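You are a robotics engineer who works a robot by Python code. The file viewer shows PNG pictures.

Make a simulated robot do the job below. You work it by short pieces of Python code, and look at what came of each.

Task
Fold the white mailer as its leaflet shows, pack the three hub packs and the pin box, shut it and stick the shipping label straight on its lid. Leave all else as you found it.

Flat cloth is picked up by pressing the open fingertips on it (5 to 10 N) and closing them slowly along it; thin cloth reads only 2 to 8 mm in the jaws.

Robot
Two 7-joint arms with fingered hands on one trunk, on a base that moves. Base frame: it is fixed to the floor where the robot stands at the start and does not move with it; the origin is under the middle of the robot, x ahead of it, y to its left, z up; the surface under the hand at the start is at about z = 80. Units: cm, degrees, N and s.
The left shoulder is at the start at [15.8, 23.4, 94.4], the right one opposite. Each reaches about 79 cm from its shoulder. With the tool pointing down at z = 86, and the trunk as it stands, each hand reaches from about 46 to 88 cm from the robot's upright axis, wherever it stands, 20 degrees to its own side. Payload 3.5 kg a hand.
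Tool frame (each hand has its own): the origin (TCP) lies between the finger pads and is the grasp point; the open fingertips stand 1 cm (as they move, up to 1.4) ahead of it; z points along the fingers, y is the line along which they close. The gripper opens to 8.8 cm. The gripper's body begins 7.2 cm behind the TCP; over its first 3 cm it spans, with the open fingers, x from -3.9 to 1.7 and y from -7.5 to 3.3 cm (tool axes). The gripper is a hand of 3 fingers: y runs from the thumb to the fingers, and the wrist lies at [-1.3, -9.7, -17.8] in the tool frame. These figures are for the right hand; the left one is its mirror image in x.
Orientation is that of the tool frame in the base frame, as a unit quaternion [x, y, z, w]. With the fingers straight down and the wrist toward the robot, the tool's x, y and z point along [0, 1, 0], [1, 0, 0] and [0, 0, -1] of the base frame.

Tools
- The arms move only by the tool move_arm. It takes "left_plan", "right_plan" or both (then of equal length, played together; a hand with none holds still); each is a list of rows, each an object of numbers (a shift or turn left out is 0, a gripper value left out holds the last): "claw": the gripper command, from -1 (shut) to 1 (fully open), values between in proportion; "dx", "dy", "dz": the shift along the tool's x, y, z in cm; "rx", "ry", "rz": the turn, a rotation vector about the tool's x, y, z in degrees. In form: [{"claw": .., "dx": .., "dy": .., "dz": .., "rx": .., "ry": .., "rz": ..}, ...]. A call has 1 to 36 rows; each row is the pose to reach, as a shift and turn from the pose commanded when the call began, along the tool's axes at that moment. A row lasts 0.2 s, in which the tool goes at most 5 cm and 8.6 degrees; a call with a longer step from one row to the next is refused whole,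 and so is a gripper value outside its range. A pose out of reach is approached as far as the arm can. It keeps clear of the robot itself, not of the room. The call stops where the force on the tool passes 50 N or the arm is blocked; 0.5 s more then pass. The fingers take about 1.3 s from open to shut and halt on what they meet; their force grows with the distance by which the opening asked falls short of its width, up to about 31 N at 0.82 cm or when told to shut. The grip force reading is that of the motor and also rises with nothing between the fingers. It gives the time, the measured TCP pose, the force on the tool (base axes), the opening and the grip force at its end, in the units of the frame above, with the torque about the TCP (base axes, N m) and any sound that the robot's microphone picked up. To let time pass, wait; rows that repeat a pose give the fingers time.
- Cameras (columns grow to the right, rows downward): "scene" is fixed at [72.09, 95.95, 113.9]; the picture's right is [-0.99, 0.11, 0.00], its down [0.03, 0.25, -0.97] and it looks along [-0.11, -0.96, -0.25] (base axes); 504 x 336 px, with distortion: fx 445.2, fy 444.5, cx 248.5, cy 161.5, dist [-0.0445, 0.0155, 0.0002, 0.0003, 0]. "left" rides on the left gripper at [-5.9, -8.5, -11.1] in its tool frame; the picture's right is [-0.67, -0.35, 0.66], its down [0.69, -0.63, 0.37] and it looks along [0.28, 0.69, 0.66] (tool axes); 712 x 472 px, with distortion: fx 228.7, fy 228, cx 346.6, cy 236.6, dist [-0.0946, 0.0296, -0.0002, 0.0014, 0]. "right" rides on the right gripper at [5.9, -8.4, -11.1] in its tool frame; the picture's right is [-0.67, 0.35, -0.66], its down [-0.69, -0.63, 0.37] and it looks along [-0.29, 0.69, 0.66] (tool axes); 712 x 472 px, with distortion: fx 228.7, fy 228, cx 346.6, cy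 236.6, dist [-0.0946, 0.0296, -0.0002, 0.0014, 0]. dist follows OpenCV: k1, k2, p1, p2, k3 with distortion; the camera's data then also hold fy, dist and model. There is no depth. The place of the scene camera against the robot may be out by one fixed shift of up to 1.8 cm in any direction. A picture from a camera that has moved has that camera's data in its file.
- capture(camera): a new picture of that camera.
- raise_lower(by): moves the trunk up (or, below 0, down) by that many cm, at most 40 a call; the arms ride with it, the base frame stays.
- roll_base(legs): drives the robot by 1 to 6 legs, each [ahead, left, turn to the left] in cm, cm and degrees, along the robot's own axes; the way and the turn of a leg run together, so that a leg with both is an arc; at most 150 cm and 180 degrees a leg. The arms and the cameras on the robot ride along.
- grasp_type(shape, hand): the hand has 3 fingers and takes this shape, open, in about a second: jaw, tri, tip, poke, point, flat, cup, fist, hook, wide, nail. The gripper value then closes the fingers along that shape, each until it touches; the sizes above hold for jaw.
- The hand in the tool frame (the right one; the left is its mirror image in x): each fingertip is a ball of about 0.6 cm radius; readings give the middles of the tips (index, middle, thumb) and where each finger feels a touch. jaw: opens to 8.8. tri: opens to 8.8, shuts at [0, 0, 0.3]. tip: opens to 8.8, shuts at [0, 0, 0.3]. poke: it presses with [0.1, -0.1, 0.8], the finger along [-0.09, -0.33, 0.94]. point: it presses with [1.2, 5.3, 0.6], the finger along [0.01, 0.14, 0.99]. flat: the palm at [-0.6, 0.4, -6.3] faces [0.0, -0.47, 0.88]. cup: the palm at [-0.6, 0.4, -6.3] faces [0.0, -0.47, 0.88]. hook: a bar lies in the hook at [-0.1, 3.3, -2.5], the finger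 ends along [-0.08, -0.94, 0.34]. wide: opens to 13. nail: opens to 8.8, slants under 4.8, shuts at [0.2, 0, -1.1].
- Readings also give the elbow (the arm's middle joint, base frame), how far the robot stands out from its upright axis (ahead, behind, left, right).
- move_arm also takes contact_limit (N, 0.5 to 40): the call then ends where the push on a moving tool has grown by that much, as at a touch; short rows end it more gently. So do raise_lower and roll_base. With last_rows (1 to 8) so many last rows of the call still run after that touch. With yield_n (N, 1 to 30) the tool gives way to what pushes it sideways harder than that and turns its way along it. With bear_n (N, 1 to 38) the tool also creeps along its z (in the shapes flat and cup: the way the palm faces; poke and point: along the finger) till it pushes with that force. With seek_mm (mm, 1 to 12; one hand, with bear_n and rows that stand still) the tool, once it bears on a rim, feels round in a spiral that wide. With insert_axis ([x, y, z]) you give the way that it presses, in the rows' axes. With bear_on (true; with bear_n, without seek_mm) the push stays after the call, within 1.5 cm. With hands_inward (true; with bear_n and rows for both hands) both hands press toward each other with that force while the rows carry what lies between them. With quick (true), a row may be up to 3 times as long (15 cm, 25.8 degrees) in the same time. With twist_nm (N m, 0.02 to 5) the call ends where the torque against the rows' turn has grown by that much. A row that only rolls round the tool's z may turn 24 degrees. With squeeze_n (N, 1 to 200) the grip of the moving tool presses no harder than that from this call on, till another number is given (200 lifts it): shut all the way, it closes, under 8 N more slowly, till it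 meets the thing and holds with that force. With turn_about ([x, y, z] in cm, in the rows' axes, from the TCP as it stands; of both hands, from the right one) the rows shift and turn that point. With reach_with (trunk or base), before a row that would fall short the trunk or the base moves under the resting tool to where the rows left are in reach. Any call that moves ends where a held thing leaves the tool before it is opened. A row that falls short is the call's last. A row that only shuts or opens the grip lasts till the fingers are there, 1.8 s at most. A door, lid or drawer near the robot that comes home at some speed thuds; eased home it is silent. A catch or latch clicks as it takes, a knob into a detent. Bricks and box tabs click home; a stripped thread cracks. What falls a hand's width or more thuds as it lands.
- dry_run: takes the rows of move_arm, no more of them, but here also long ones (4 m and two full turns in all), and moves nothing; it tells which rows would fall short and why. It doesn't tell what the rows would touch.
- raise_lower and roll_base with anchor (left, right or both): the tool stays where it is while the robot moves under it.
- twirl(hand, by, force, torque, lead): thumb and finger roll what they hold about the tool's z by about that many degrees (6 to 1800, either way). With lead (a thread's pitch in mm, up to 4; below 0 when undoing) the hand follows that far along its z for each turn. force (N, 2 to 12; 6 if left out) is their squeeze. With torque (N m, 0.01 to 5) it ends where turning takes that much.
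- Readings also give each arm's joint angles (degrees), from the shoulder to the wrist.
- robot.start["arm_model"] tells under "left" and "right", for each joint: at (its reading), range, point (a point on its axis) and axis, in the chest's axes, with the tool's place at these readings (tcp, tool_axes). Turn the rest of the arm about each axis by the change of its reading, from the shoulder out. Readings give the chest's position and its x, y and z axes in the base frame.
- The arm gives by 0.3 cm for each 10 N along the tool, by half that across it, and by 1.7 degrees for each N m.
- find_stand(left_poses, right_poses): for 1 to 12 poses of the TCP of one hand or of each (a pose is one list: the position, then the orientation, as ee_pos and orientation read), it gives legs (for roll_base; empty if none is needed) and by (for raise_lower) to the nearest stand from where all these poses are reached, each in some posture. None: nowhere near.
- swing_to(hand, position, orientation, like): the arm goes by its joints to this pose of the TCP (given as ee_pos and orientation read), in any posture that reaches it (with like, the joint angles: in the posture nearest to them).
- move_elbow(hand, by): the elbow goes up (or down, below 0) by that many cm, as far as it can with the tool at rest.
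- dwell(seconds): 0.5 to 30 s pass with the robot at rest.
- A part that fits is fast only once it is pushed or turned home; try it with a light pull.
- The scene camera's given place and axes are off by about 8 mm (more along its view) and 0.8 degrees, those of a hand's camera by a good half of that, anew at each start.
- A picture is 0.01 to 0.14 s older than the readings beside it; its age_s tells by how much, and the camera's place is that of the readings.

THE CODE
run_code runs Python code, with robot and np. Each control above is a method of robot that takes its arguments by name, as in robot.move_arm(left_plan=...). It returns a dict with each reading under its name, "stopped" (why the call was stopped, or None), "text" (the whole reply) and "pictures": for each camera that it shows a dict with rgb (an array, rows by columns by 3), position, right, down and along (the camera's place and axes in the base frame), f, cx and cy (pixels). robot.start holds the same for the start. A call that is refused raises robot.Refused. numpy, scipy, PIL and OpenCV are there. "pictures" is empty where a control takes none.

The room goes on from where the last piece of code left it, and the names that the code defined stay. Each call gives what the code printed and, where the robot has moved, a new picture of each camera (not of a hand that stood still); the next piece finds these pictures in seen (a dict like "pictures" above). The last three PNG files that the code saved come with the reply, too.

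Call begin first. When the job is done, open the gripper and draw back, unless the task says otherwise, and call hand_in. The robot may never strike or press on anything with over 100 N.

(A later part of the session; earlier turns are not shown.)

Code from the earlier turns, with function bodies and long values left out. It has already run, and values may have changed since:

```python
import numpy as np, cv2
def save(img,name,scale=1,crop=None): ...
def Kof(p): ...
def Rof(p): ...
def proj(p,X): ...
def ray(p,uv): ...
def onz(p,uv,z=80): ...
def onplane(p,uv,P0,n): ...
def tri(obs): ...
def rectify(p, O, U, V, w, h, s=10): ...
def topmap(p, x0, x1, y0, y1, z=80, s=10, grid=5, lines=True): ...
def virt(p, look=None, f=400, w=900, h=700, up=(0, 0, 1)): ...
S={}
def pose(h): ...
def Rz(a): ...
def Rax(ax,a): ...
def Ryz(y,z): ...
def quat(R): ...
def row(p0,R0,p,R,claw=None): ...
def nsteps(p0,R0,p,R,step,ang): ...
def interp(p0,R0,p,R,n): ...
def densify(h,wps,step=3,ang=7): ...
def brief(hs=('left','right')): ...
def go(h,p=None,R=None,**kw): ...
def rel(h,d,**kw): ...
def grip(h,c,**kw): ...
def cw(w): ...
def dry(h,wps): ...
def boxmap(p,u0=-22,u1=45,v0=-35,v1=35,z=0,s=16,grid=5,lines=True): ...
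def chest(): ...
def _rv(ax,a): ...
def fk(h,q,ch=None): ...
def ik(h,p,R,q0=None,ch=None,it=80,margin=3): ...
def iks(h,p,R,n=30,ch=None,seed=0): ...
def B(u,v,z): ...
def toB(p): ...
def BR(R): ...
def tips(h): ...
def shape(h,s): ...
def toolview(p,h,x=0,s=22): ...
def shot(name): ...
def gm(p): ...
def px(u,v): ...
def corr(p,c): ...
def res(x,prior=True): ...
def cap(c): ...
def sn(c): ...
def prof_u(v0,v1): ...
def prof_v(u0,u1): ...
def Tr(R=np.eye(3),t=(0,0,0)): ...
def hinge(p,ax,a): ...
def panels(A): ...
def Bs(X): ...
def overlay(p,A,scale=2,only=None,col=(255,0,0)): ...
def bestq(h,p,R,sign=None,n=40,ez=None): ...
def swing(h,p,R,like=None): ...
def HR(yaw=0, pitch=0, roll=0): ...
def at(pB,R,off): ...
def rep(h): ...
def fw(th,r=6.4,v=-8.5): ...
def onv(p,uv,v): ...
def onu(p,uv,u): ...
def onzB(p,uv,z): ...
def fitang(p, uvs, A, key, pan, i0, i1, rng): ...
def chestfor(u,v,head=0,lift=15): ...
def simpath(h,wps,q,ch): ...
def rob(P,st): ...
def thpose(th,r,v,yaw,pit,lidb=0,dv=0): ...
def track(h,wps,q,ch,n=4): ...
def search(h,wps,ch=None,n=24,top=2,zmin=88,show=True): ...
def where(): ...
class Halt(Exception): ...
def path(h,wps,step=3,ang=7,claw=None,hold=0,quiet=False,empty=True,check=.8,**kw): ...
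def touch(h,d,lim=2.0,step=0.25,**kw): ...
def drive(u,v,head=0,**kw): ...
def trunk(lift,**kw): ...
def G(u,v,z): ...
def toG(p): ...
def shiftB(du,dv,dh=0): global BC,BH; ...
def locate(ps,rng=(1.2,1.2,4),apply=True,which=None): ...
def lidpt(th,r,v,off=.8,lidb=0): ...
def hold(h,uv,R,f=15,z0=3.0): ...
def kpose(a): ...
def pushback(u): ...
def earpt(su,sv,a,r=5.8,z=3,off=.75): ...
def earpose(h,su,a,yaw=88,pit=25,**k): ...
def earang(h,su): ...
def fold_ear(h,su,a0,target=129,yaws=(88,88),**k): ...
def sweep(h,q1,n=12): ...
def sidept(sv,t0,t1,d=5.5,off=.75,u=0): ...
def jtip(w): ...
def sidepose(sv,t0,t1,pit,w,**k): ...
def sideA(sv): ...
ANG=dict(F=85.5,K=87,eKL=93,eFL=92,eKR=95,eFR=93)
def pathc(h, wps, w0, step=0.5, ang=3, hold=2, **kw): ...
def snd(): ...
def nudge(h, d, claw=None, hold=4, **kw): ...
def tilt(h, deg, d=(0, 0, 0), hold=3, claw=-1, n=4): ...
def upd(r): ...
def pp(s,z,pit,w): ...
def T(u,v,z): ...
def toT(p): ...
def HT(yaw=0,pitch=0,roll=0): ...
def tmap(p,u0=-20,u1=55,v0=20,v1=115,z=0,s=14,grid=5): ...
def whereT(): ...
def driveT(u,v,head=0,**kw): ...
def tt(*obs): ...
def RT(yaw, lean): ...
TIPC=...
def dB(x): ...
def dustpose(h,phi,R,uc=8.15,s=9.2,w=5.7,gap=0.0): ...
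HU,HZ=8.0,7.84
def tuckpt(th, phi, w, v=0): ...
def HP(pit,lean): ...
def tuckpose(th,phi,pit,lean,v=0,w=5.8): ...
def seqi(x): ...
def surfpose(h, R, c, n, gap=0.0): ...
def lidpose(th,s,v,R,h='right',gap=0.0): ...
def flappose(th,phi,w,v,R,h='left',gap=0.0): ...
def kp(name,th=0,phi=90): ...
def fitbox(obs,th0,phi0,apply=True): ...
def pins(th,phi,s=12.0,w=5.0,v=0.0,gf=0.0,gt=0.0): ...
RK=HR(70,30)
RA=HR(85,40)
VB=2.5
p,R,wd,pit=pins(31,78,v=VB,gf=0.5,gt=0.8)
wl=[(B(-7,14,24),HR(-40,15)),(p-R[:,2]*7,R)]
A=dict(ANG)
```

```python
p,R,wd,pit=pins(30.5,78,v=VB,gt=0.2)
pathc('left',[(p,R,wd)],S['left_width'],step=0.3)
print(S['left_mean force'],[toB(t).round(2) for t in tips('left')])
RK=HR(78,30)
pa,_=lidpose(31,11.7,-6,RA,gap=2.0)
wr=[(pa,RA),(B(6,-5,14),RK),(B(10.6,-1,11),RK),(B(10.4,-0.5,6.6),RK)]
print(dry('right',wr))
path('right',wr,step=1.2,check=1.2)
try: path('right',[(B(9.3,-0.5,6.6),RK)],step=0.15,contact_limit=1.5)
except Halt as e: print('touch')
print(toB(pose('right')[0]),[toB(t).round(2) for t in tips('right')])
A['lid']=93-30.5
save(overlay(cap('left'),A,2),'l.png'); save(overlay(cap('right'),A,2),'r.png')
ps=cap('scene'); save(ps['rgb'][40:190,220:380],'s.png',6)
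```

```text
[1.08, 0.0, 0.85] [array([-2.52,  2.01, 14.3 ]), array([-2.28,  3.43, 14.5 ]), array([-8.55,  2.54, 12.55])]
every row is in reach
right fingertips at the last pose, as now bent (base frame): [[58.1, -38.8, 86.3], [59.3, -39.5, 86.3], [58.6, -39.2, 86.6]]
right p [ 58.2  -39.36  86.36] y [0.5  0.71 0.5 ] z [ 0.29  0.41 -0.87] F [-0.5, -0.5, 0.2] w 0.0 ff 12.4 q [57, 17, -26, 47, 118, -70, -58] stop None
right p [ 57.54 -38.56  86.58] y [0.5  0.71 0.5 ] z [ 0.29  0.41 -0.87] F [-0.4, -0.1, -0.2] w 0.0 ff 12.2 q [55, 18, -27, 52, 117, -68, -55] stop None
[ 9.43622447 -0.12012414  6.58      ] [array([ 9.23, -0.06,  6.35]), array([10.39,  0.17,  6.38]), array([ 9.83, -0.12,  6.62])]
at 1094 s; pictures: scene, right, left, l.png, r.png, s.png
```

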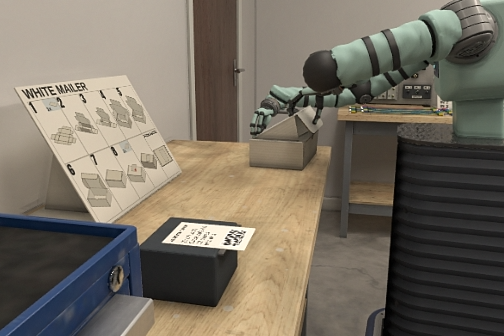

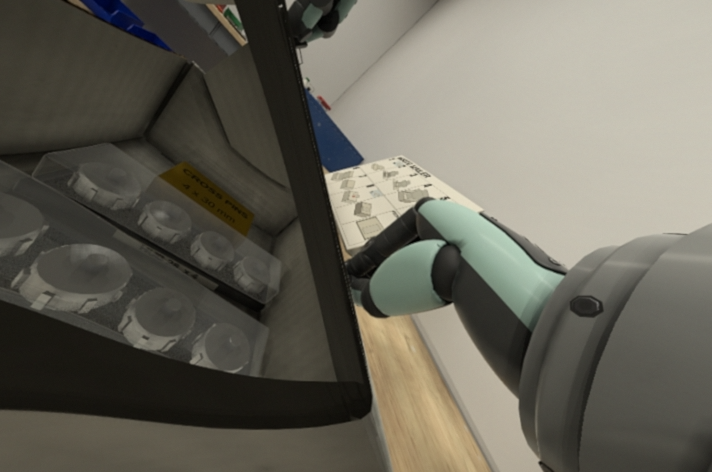

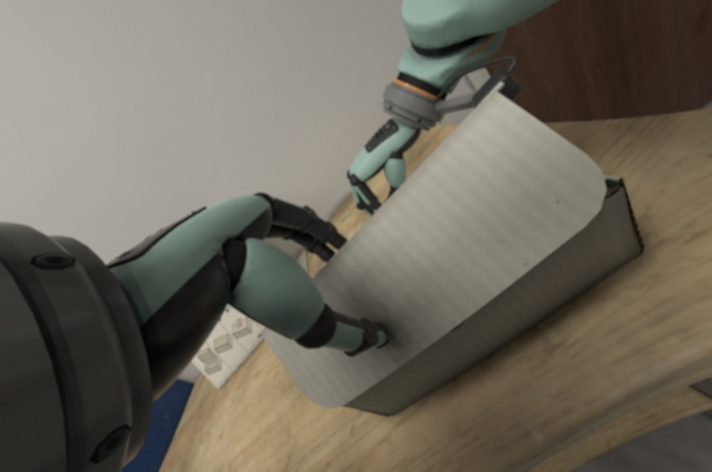

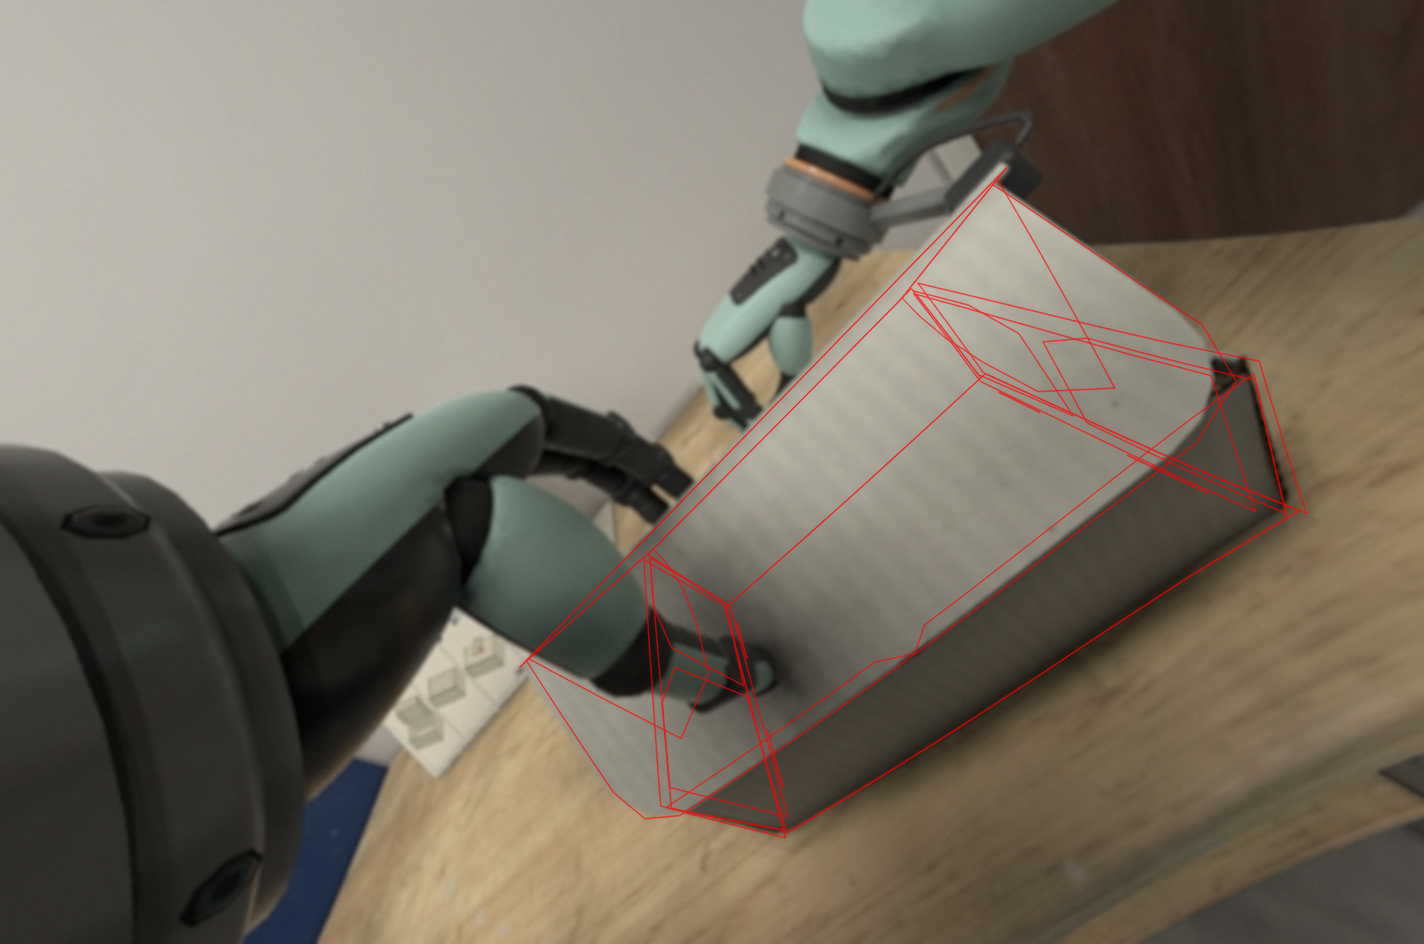

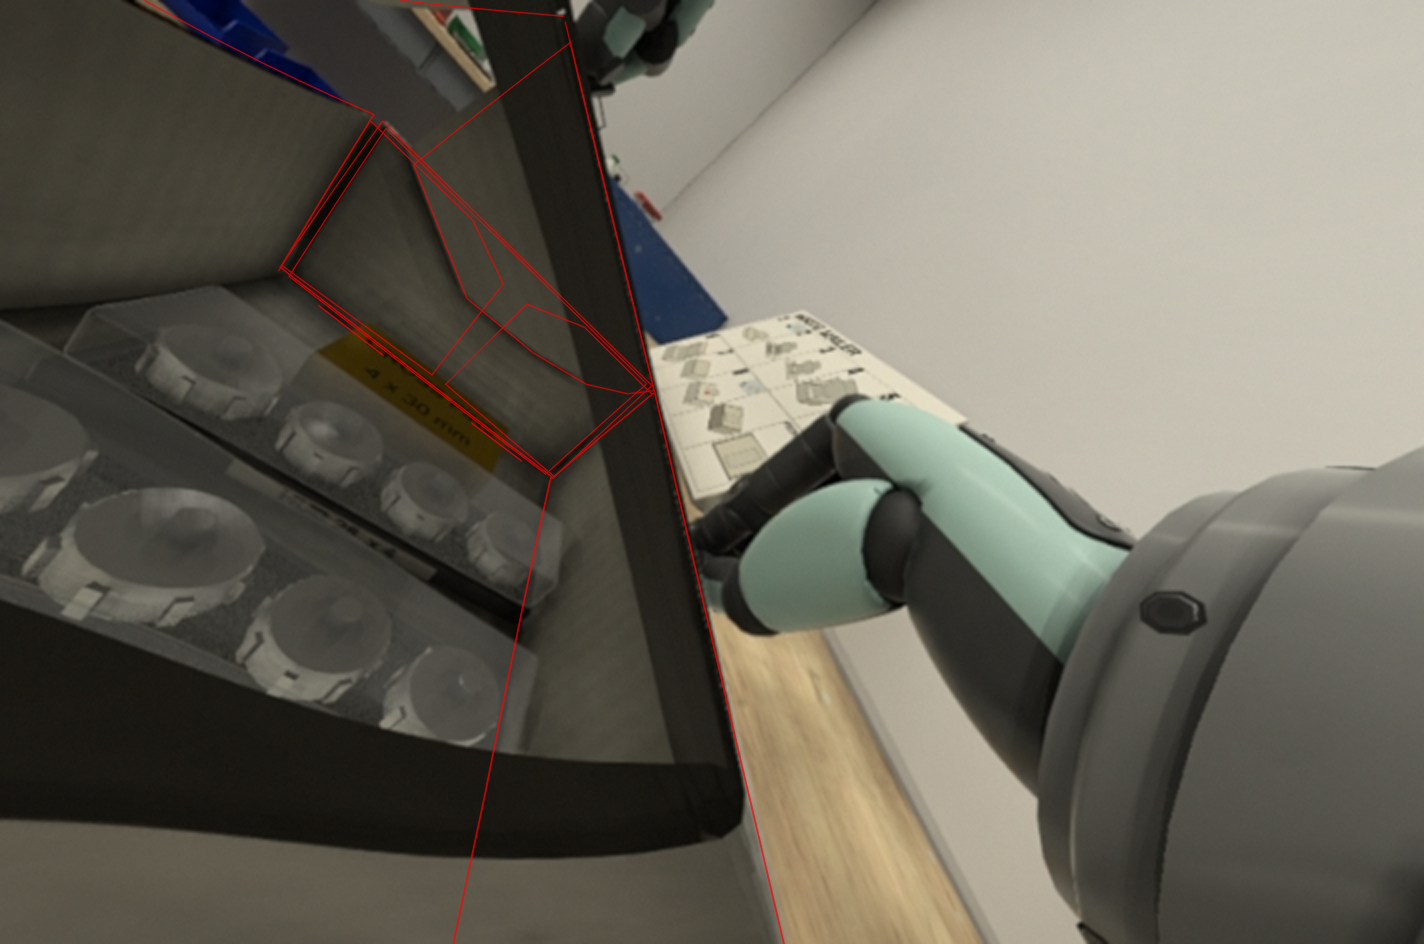

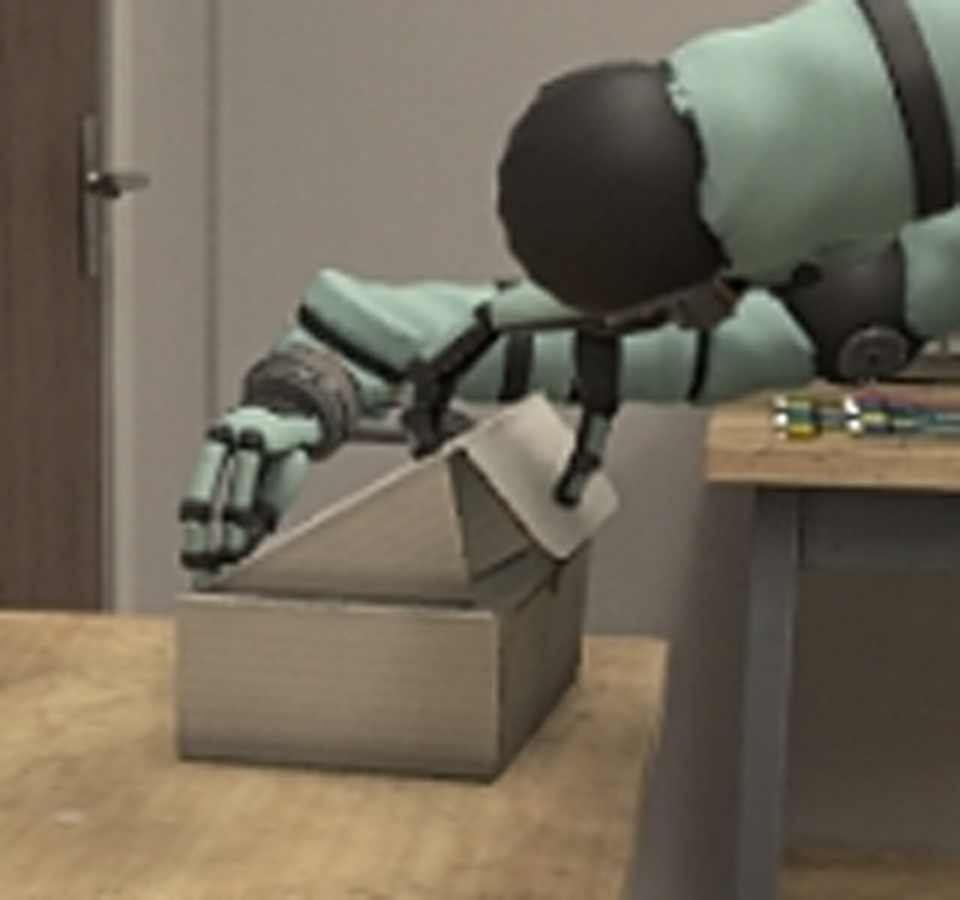

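```python
path('right',[(B(9.4,-1.8,7.0),RK)],step=0.4,contact_limit=2)
try: path('right',[(B(9.05,-1.8,7.0),RK)],step=0.12,contact_limit=1.5)
except Halt as e: print('touch')
print([toB(t).round(2) for t in tips('right')])
VB=1.5
wps=[pins(30.5,f,v=VB)[:3] for f in (80,86,92,98,103,107)]
pathc('left',wps,S['left_width'],step=0.3,hold=3)
print(S['left_mean force'],S['right_mean force'],[toB(t).round(2) for t in tips('left')],S['left_joint angles'])
A['tuck']=107
save(overlay(cap('left'),A,2),'l.png'); save(overlay(cap('right'),A,2),'r.png')
ps=cap('scene'); save(ps['rgb'][40:190,220:380],'s.png',6)
```

```text
right p [ 56.75 -40.14  87.09] y [0.5  0.71 0.5 ] z [ 0.29  0.41 -0.87] F [0.1, 0.9, -0.1] w 0.0 ff 12.1 q [54, 20, -26, 54, 118, -70, -54] stop None
right p [ 56.52 -39.84  87.1 ] y [0.5 0.7 0.5] z [ 0.3   0.4  -0.87] F [0.4, 0.7, 0.2] w 0.0 ff 11.8 q [53, 20, -26, 57, 117, -68, -54] stop None
[array([ 8.81, -1.64,  6.87]), array([ 9.97, -1.41,  6.91]), array([ 9.41, -1.71,  7.15])]
[-2.36, 1.16, 1.63] [0.29, 0.04, -0.12] [array([-1.94,  0.98, 14.5 ]), array([-1.98,  2.45, 14.44]), array([-6.74,  1.62, 10.67])] [67.0, 29.5, -86.5, 121.5, 34.1, -133.9, 148.7]
at 1100 s; pictures: scene, right, left, l.png, r.png, s.png
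```

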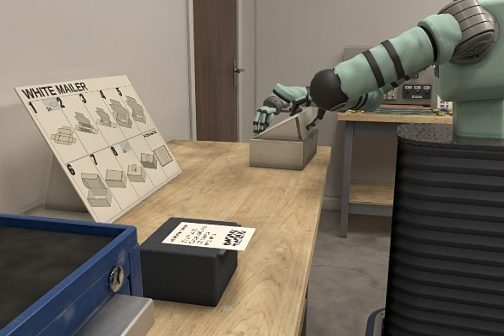

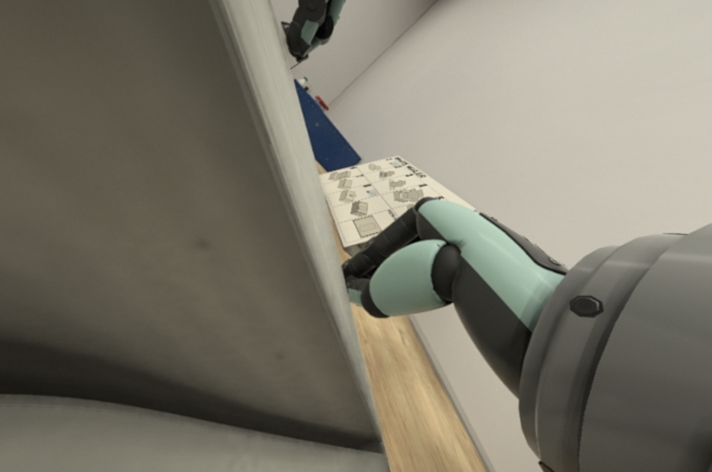

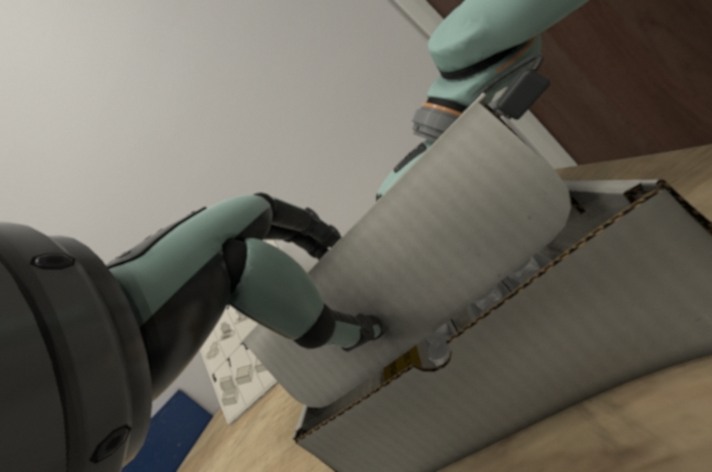

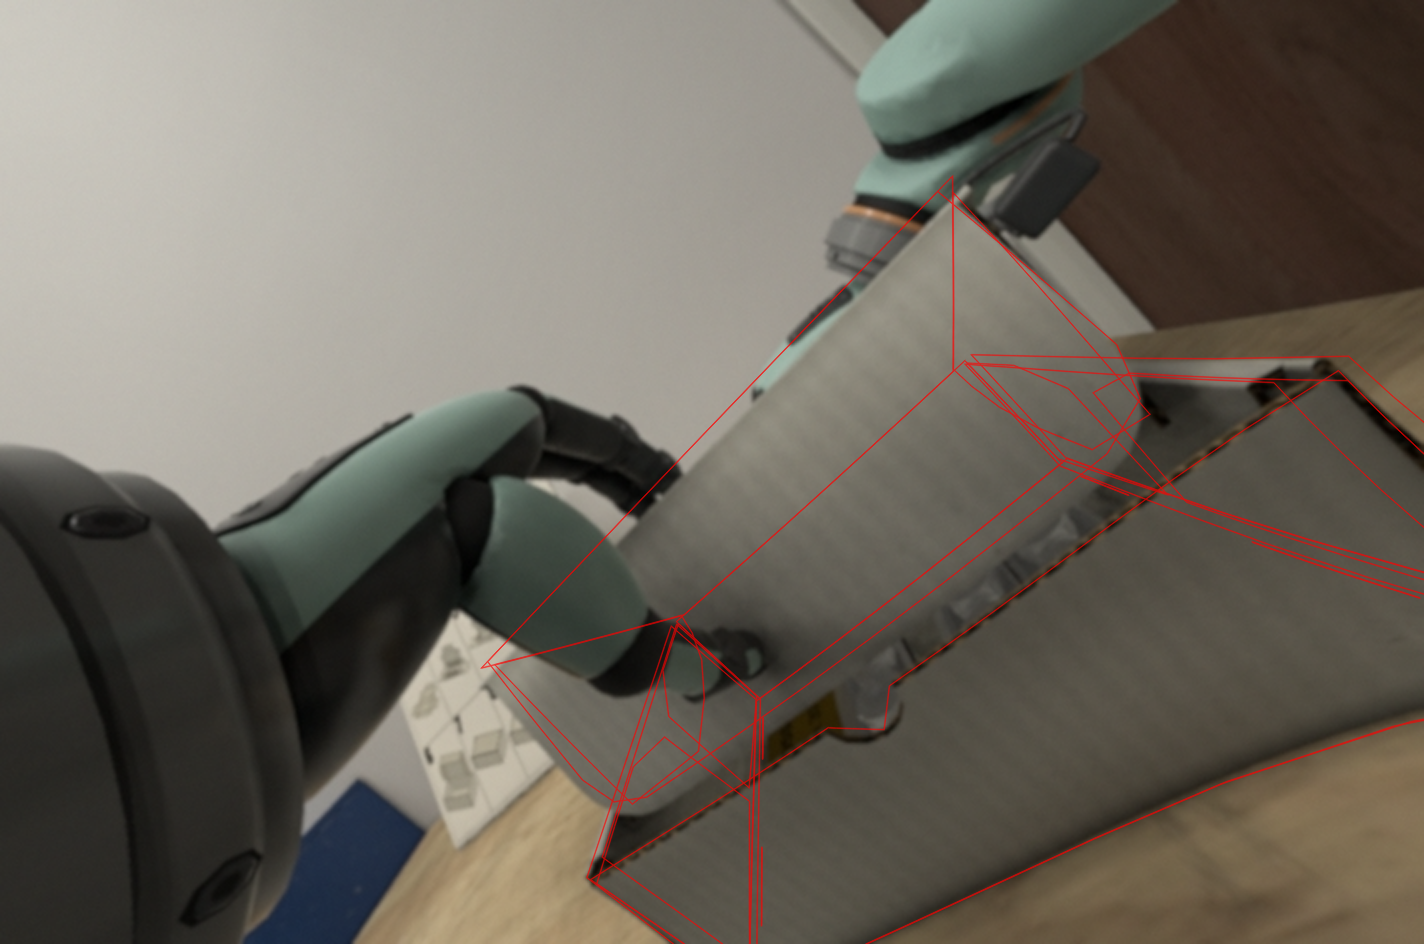

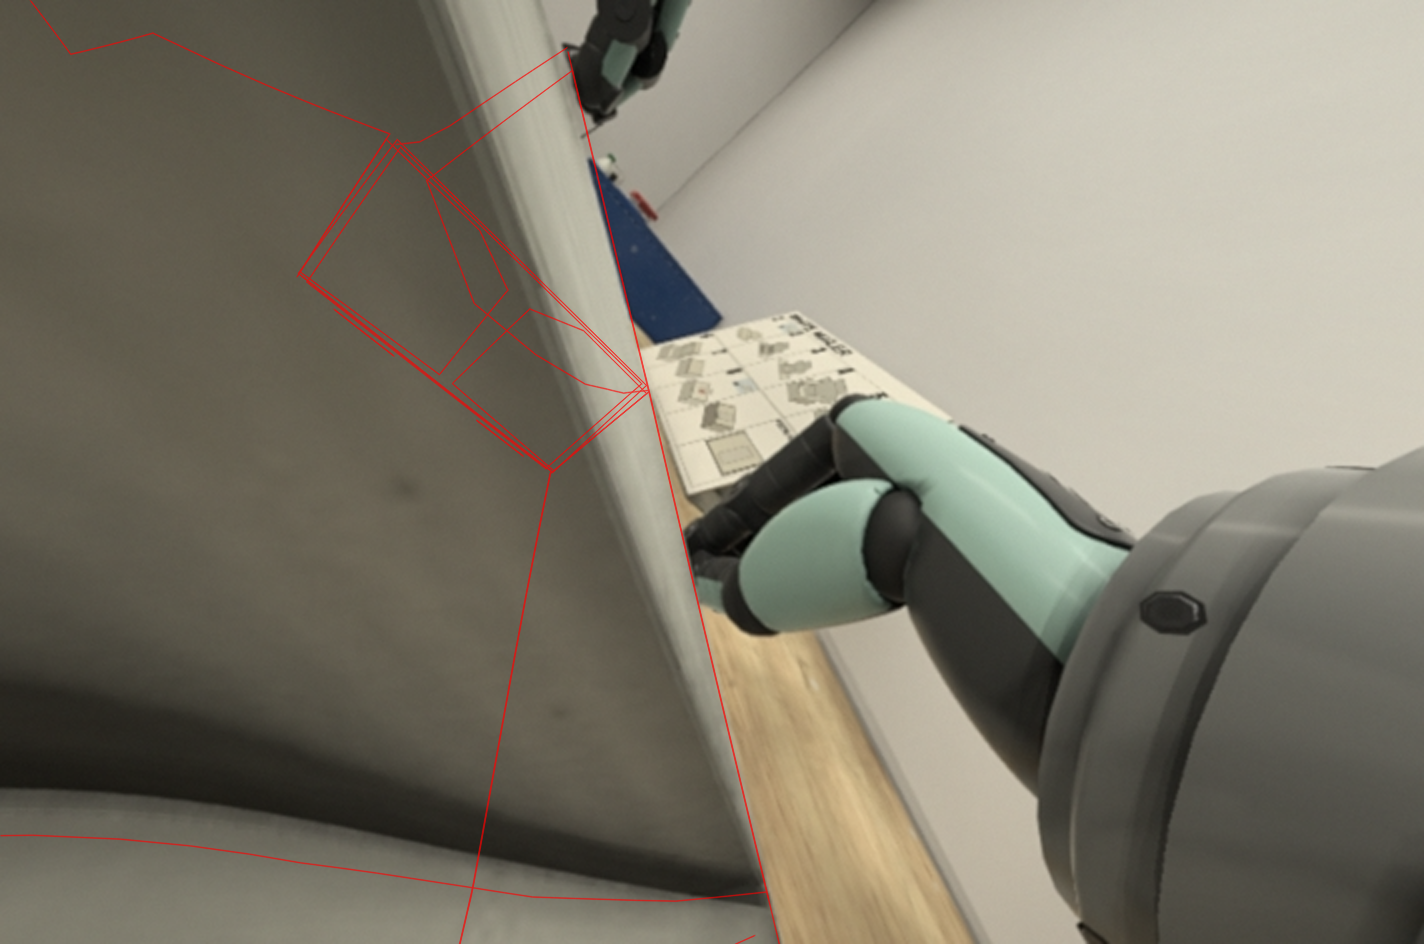

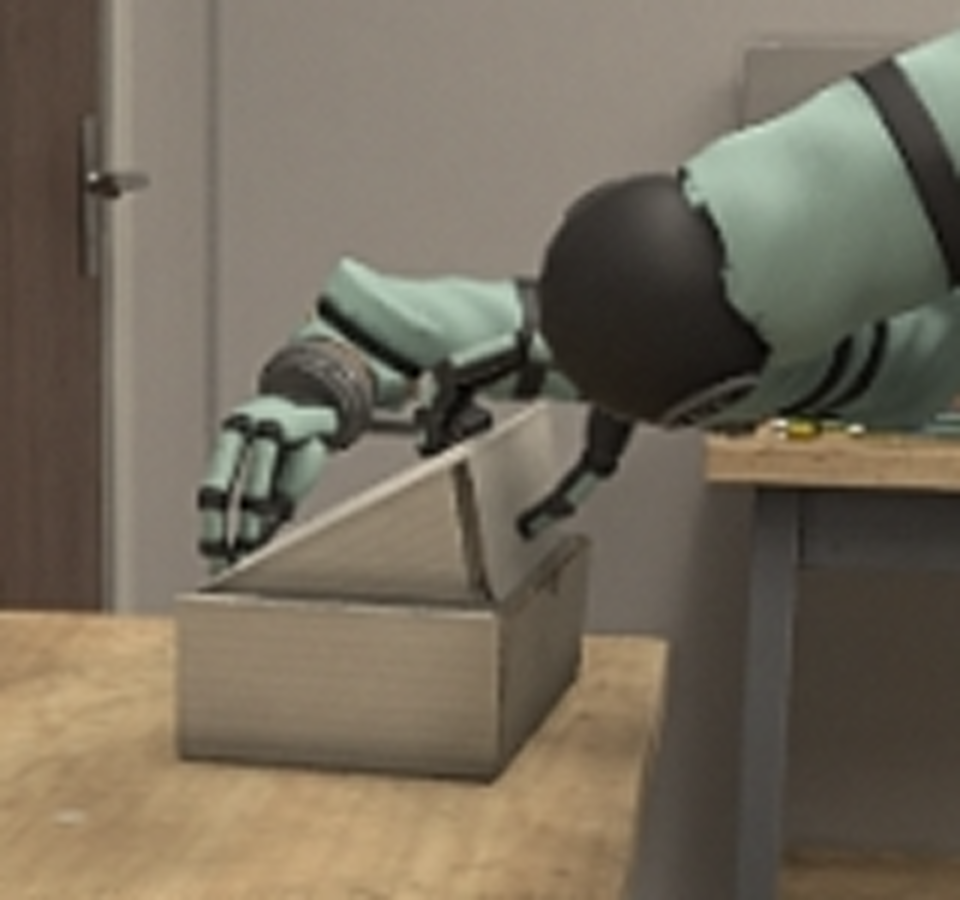

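```python
wps=[pins(t,f,w=w,v=VB)[:3] for t,f,w in [(28,106,4.8),(25,105,4.4),(22,104,3.9),(19.5,103,3.4)]]
pathc('left',wps,S['left_width'],step=0.3,hold=3)
print(S['left_mean force'],S['right_mean force'],[toB(t).round(2) for t in tips('left')],S['left_joint angles'])
A['tuck']=103;A['lid']=93-19.5
save(overlay(cap('left'),A,2),'l.png')
ps=cap('scene'); save(ps['rgb'][40:190,220:380],'s.png',6)
```

```text
[-0.18, -0.68, 1.26] [0.03, -0.29, 0.09] [array([-3.02,  1.04, 12.53]), array([-3.06,  2.42, 12.51]), array([-7.18,  1.61,  9.59])] [64.3, 29.0, -85.5, 121.2, 33.6, -132.9, 146.5]
at 1102 s; pictures: scene, left, l.png, s.png
```

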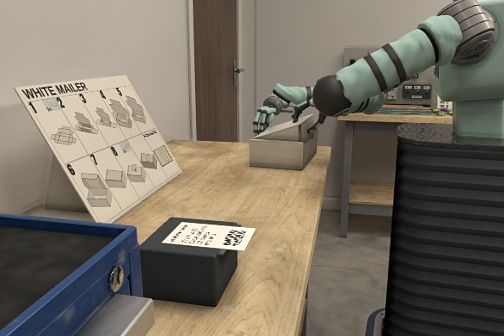

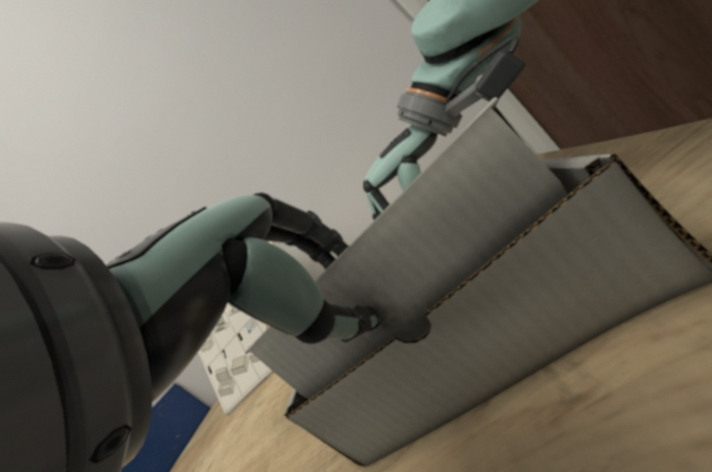

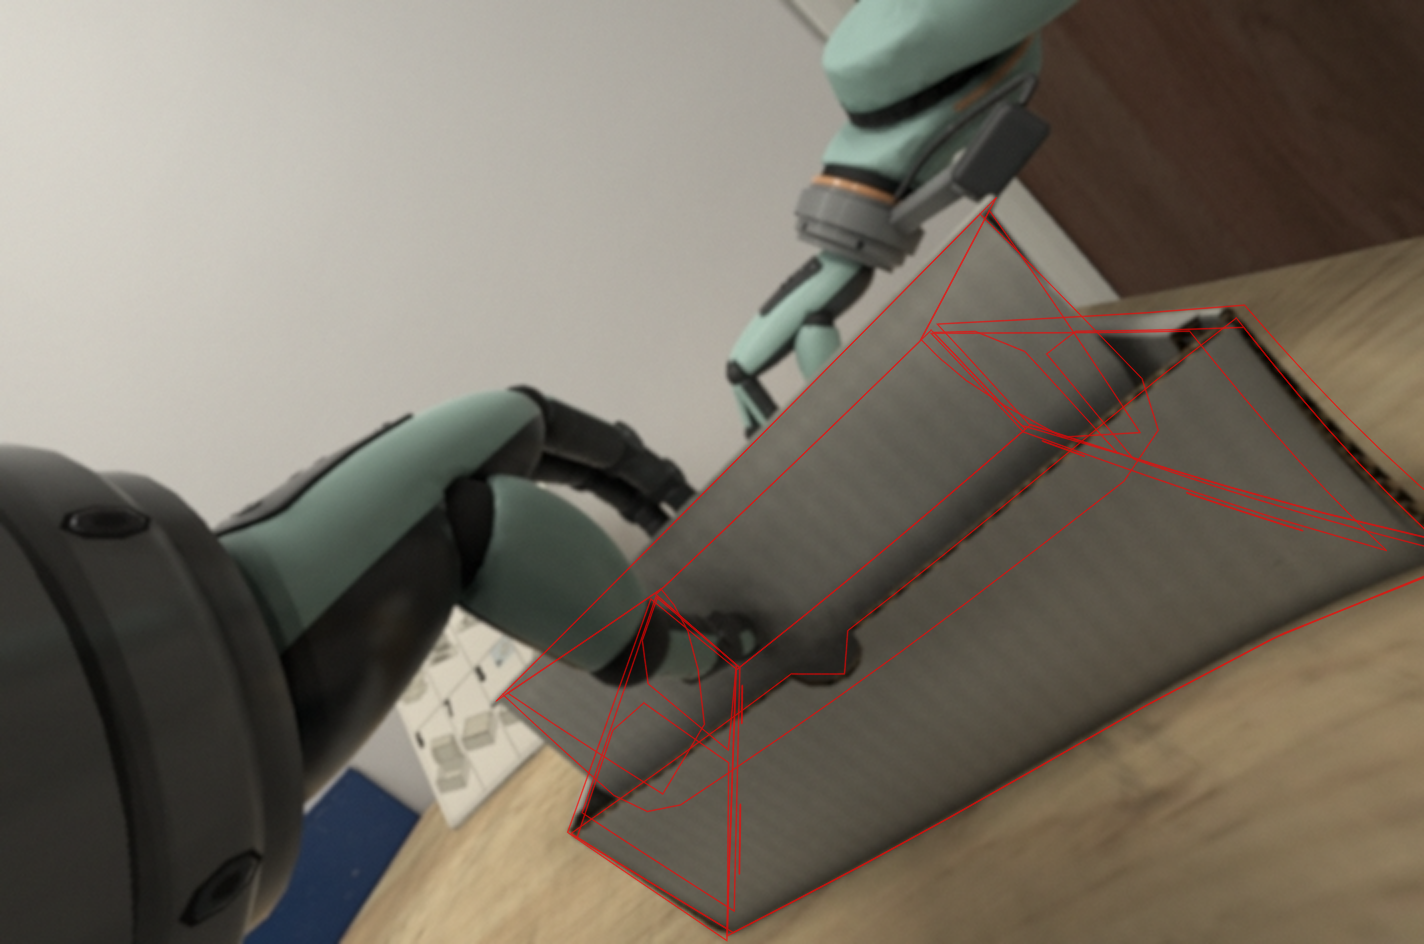

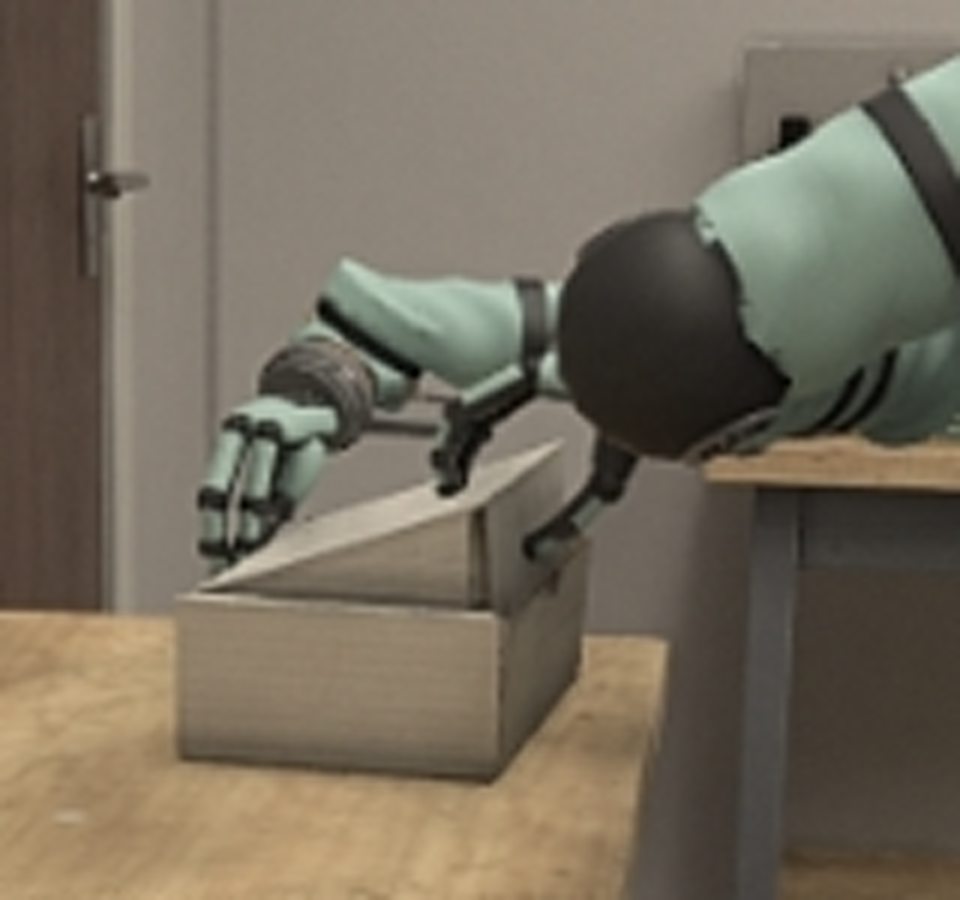

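```python
path('right',[(B(10.5,-2.5,8),RK),(B(9,-8,16),RK),(B(-2,-22,20),HR(75,30))],step=1.5,check=1.3)
def fpose(th,s,pit,wd,v=0.0,g=0.0):
    t=np.radians(th); R=HR(0,pit,0)
    F=B(HU-s*np.cos(t)+(0.62+g)*np.sin(t),v,HZ+s*np.sin(t)+(0.62+g)*np.cos(t))
    return F-R@np.array([0,(wd+1.25)/2,0.28]),R,wd
pathc('left',[fpose(19.5,12,30,5.0,VB),fpose(18,12,20,6.0,VB)],S['left_width'],step=0.3,hold=3)
print(S['left_mean force'])
for th in (14,10,6,3):
    p,R,_=fpose(th,12,20,6.0,VB)
    try: path('left',[(p,R)],step=0.25,hold=3,contact_limit=8)
    except Halt as e: print('halt',th); break
    print(th,S['left_mean force'],[toB(t).round(2) for t in tips('left')][:2])
A['tuck']=91;A['lid']=93-3
save(overlay(cap('left'),A,2),'l.png');save(overlay(cap('right'),A,2),'r.png')
ps=cap('scene'); save(ps['rgb'][40:190,220:380],'s.png',6)
```

```text
right p [ 38.28 -54.27  99.85] y [0.54 0.67 0.51] z [ 0.31  0.4  -0.86] F [-0.2, 0.3, -0.9] w 0.0 ff 12.0 q [32, 56, -11, 97, 138, -78, -34] stop None
[1.17, -0.07, 1.56]
left p [ 43.01 -30.48  90.36] y [ 0.86 -0.37  0.34] z [ 0.31 -0.14 -0.94] F [-0.6, -0.2, 2.0] w 6.18 ff 0.0 q [63, 30, -77, 123, 50, -130, 141] stop None
14 [0.61, -0.7, 1.45] [array([-3.62,  1.03, 11.22]), array([-3.64,  2.41, 11.33])]
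left p [ 42.95 -30.34  89.44] y [ 0.86 -0.38  0.34] z [ 0.31 -0.14 -0.94] F [0.3, -0.8, 1.0] w 5.99 ff 0.1 q [63, 30, -78, 123, 48, -128, 141] stop None
10 [0.16, -0.42, 1.5] [array([-3.79,  1.01, 10.3 ]), array([-3.73,  2.52, 10.33])]
left p [ 42.75 -30.28  88.69] y [ 0.86 -0.37  0.34] z [ 0.31 -0.13 -0.94] F [0.0, 0.3, 1.6] w 5.99 ff 0.1 q [62, 29, -79, 122, 47, -129, 141] stop None
6 [0.52, 0.58, 1.32] [array([-3.99,  1.03,  9.55]), array([-4.  ,  2.47,  9.66])]
left p [ 42.74 -30.48  88.2 ] y [ 0.86 -0.38  0.34] z [ 0.31 -0.14 -0.94] F [0.1, -0.6, 0.0] w 5.98 ff 0.0 q [63, 30, -80, 122, 46, -127, 142] stop None
3 [-0.13, 0.39, 0.8] [array([-3.92,  0.8 ,  9.07]), array([-3.92,  2.24,  9.18])]
at 1117 s; pictures: scene, right, left, l.png, r.png, s.png
```

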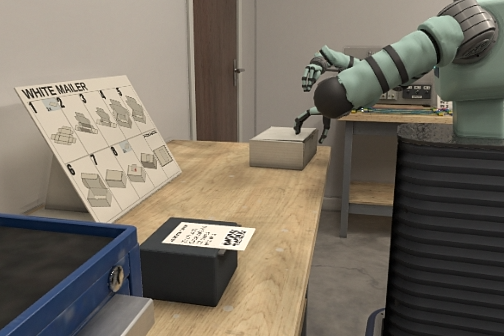

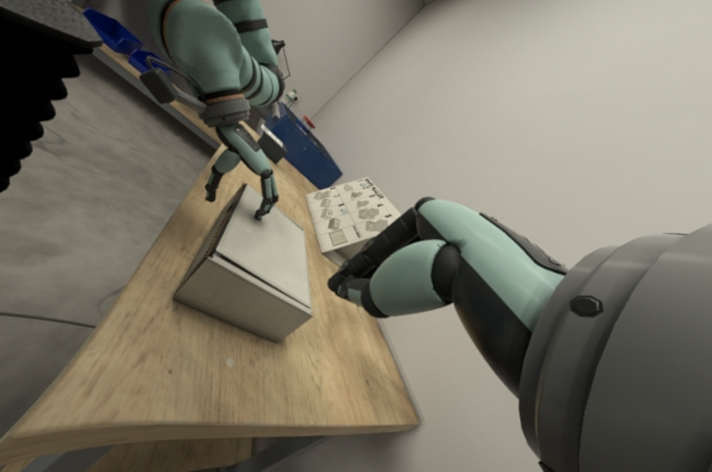

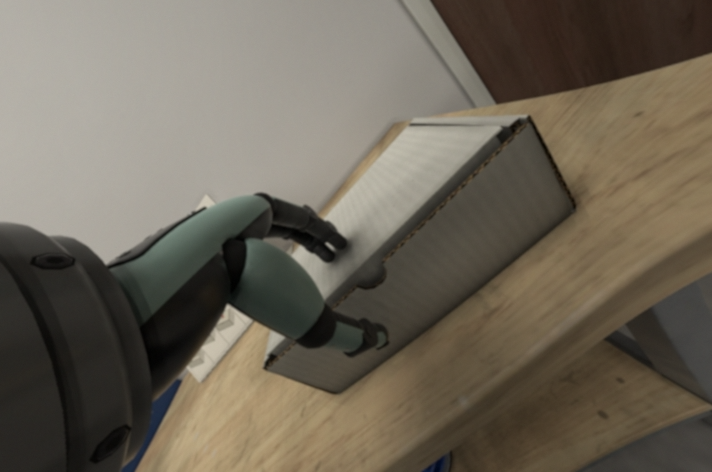

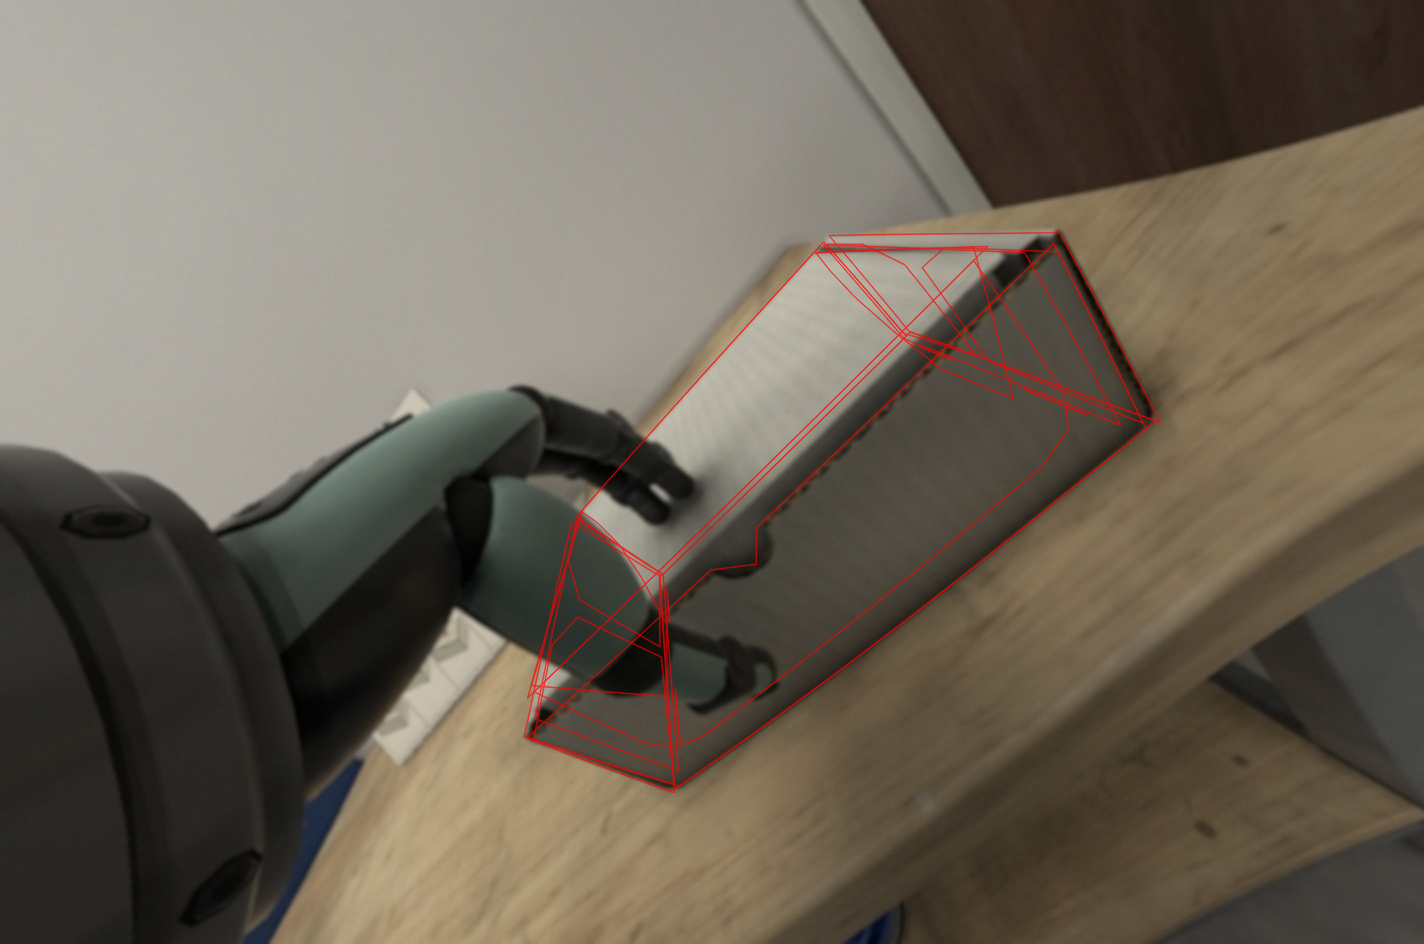

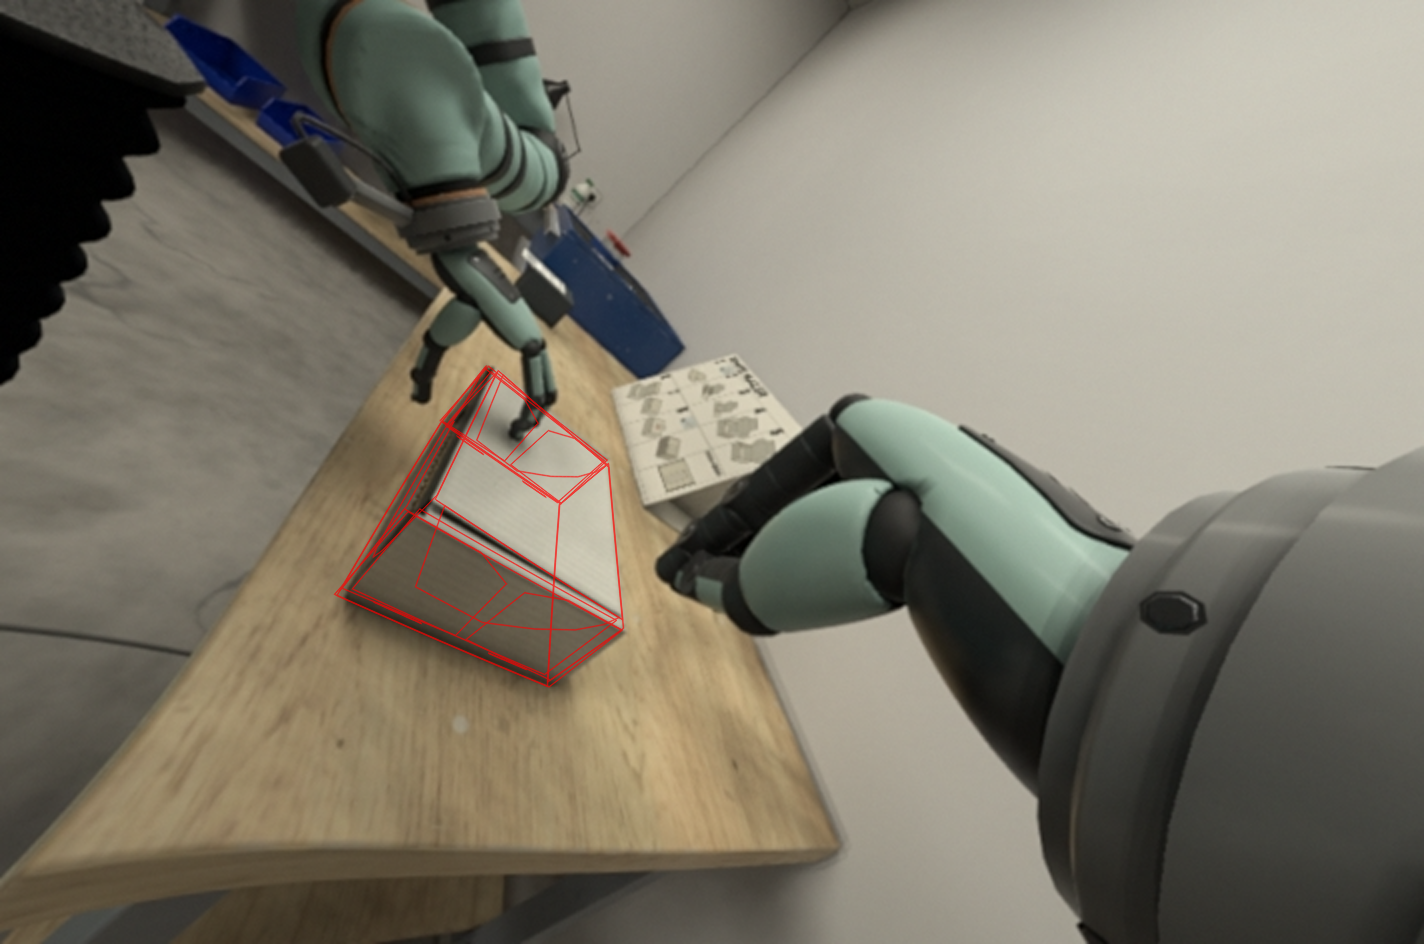

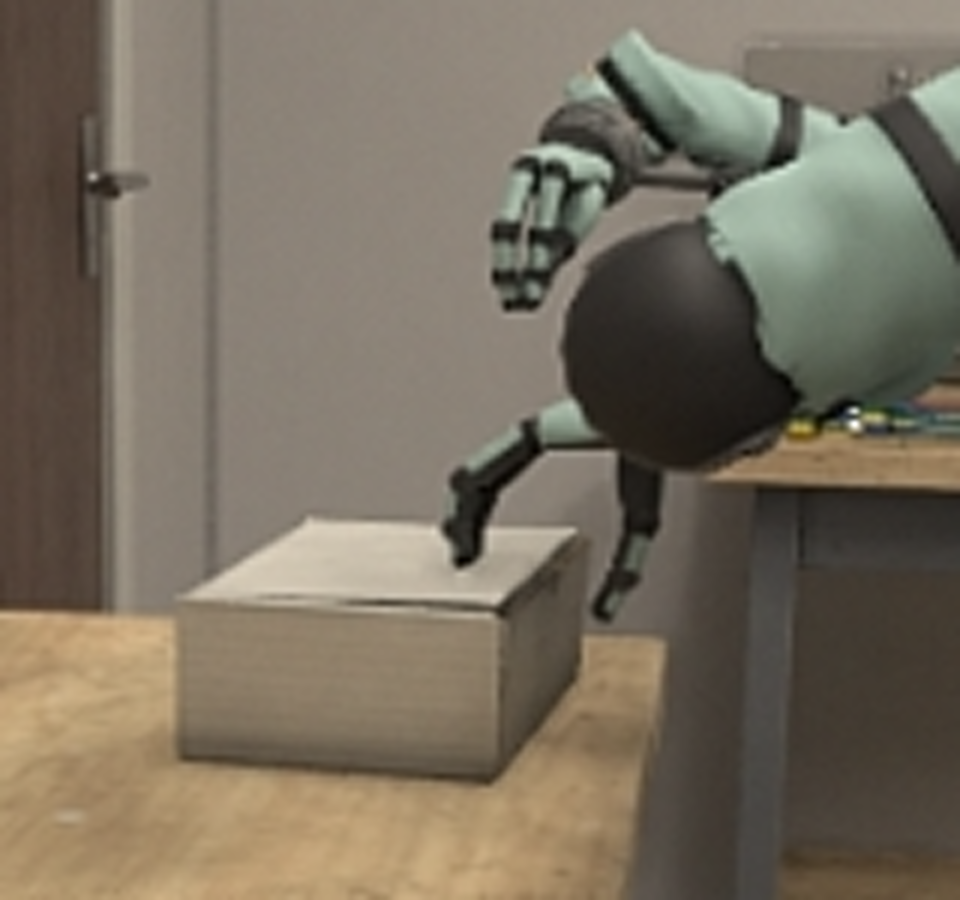

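```python
p,R,_=fpose(-5,12,20,6.0,VB)
try: path('left',[(p,R)],step=0.12,contact_limit=6)
except Halt as e: print('touch')
r=robot.dwell(seconds=0.6); upd(r); print(S['left_mean force'],[toB(t).round(2) for t in tips('left')][:2])
ps=cap('scene'); save(ps['rgb'][90:190,230:350],'s0.png',8)
p,R,_=fpose(6,12,20,6.0,VB)
path('left',[(p,R)],step=0.2,hold=4,check=1.5)
print(S['left_mean force'],[toB(t).round(2) for t in tips('left')][:2])
A['tuck']=90;A['lid']=93
save(overlay(cap('left'),A,2),'l.png')
ps=cap('scene'); save(ps['rgb'][90:190,230:350],'s.png',8)
```

```text
left p [ 42.66 -30.27  87.4 ] y [ 0.86 -0.38  0.35] z [ 0.32 -0.14 -0.94] F [0.4, 0.0, 1.9] w 6.0 ff 0.0 q [62, 29, -81, 121, 44, -126, 141] stop stopped in row 12 (left hand): the force on the tool changed by as much as was asked; the commanded pose now lies on the row's line, as far along as the tool got
touch
[0.53, -0.27, 2.77] [array([-4.08,  0.96,  8.3 ]), array([-3.98,  2.41,  8.37])]
left p [ 42.94 -30.4   88.64] y [ 0.87 -0.37  0.33] z [ 0.31 -0.13 -0.94] F [0.6, -0.4, 0.1] w 6.0 ff 0.0 q [62, 29, -78, 122, 48, -128, 141] stop None
[0.1, -0.28, -0.29] [array([-3.76,  0.99,  9.48]), array([-3.75,  2.47,  9.59])]
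at 1123 s; pictures: scene, left, s0.png, l.png, s.png
```

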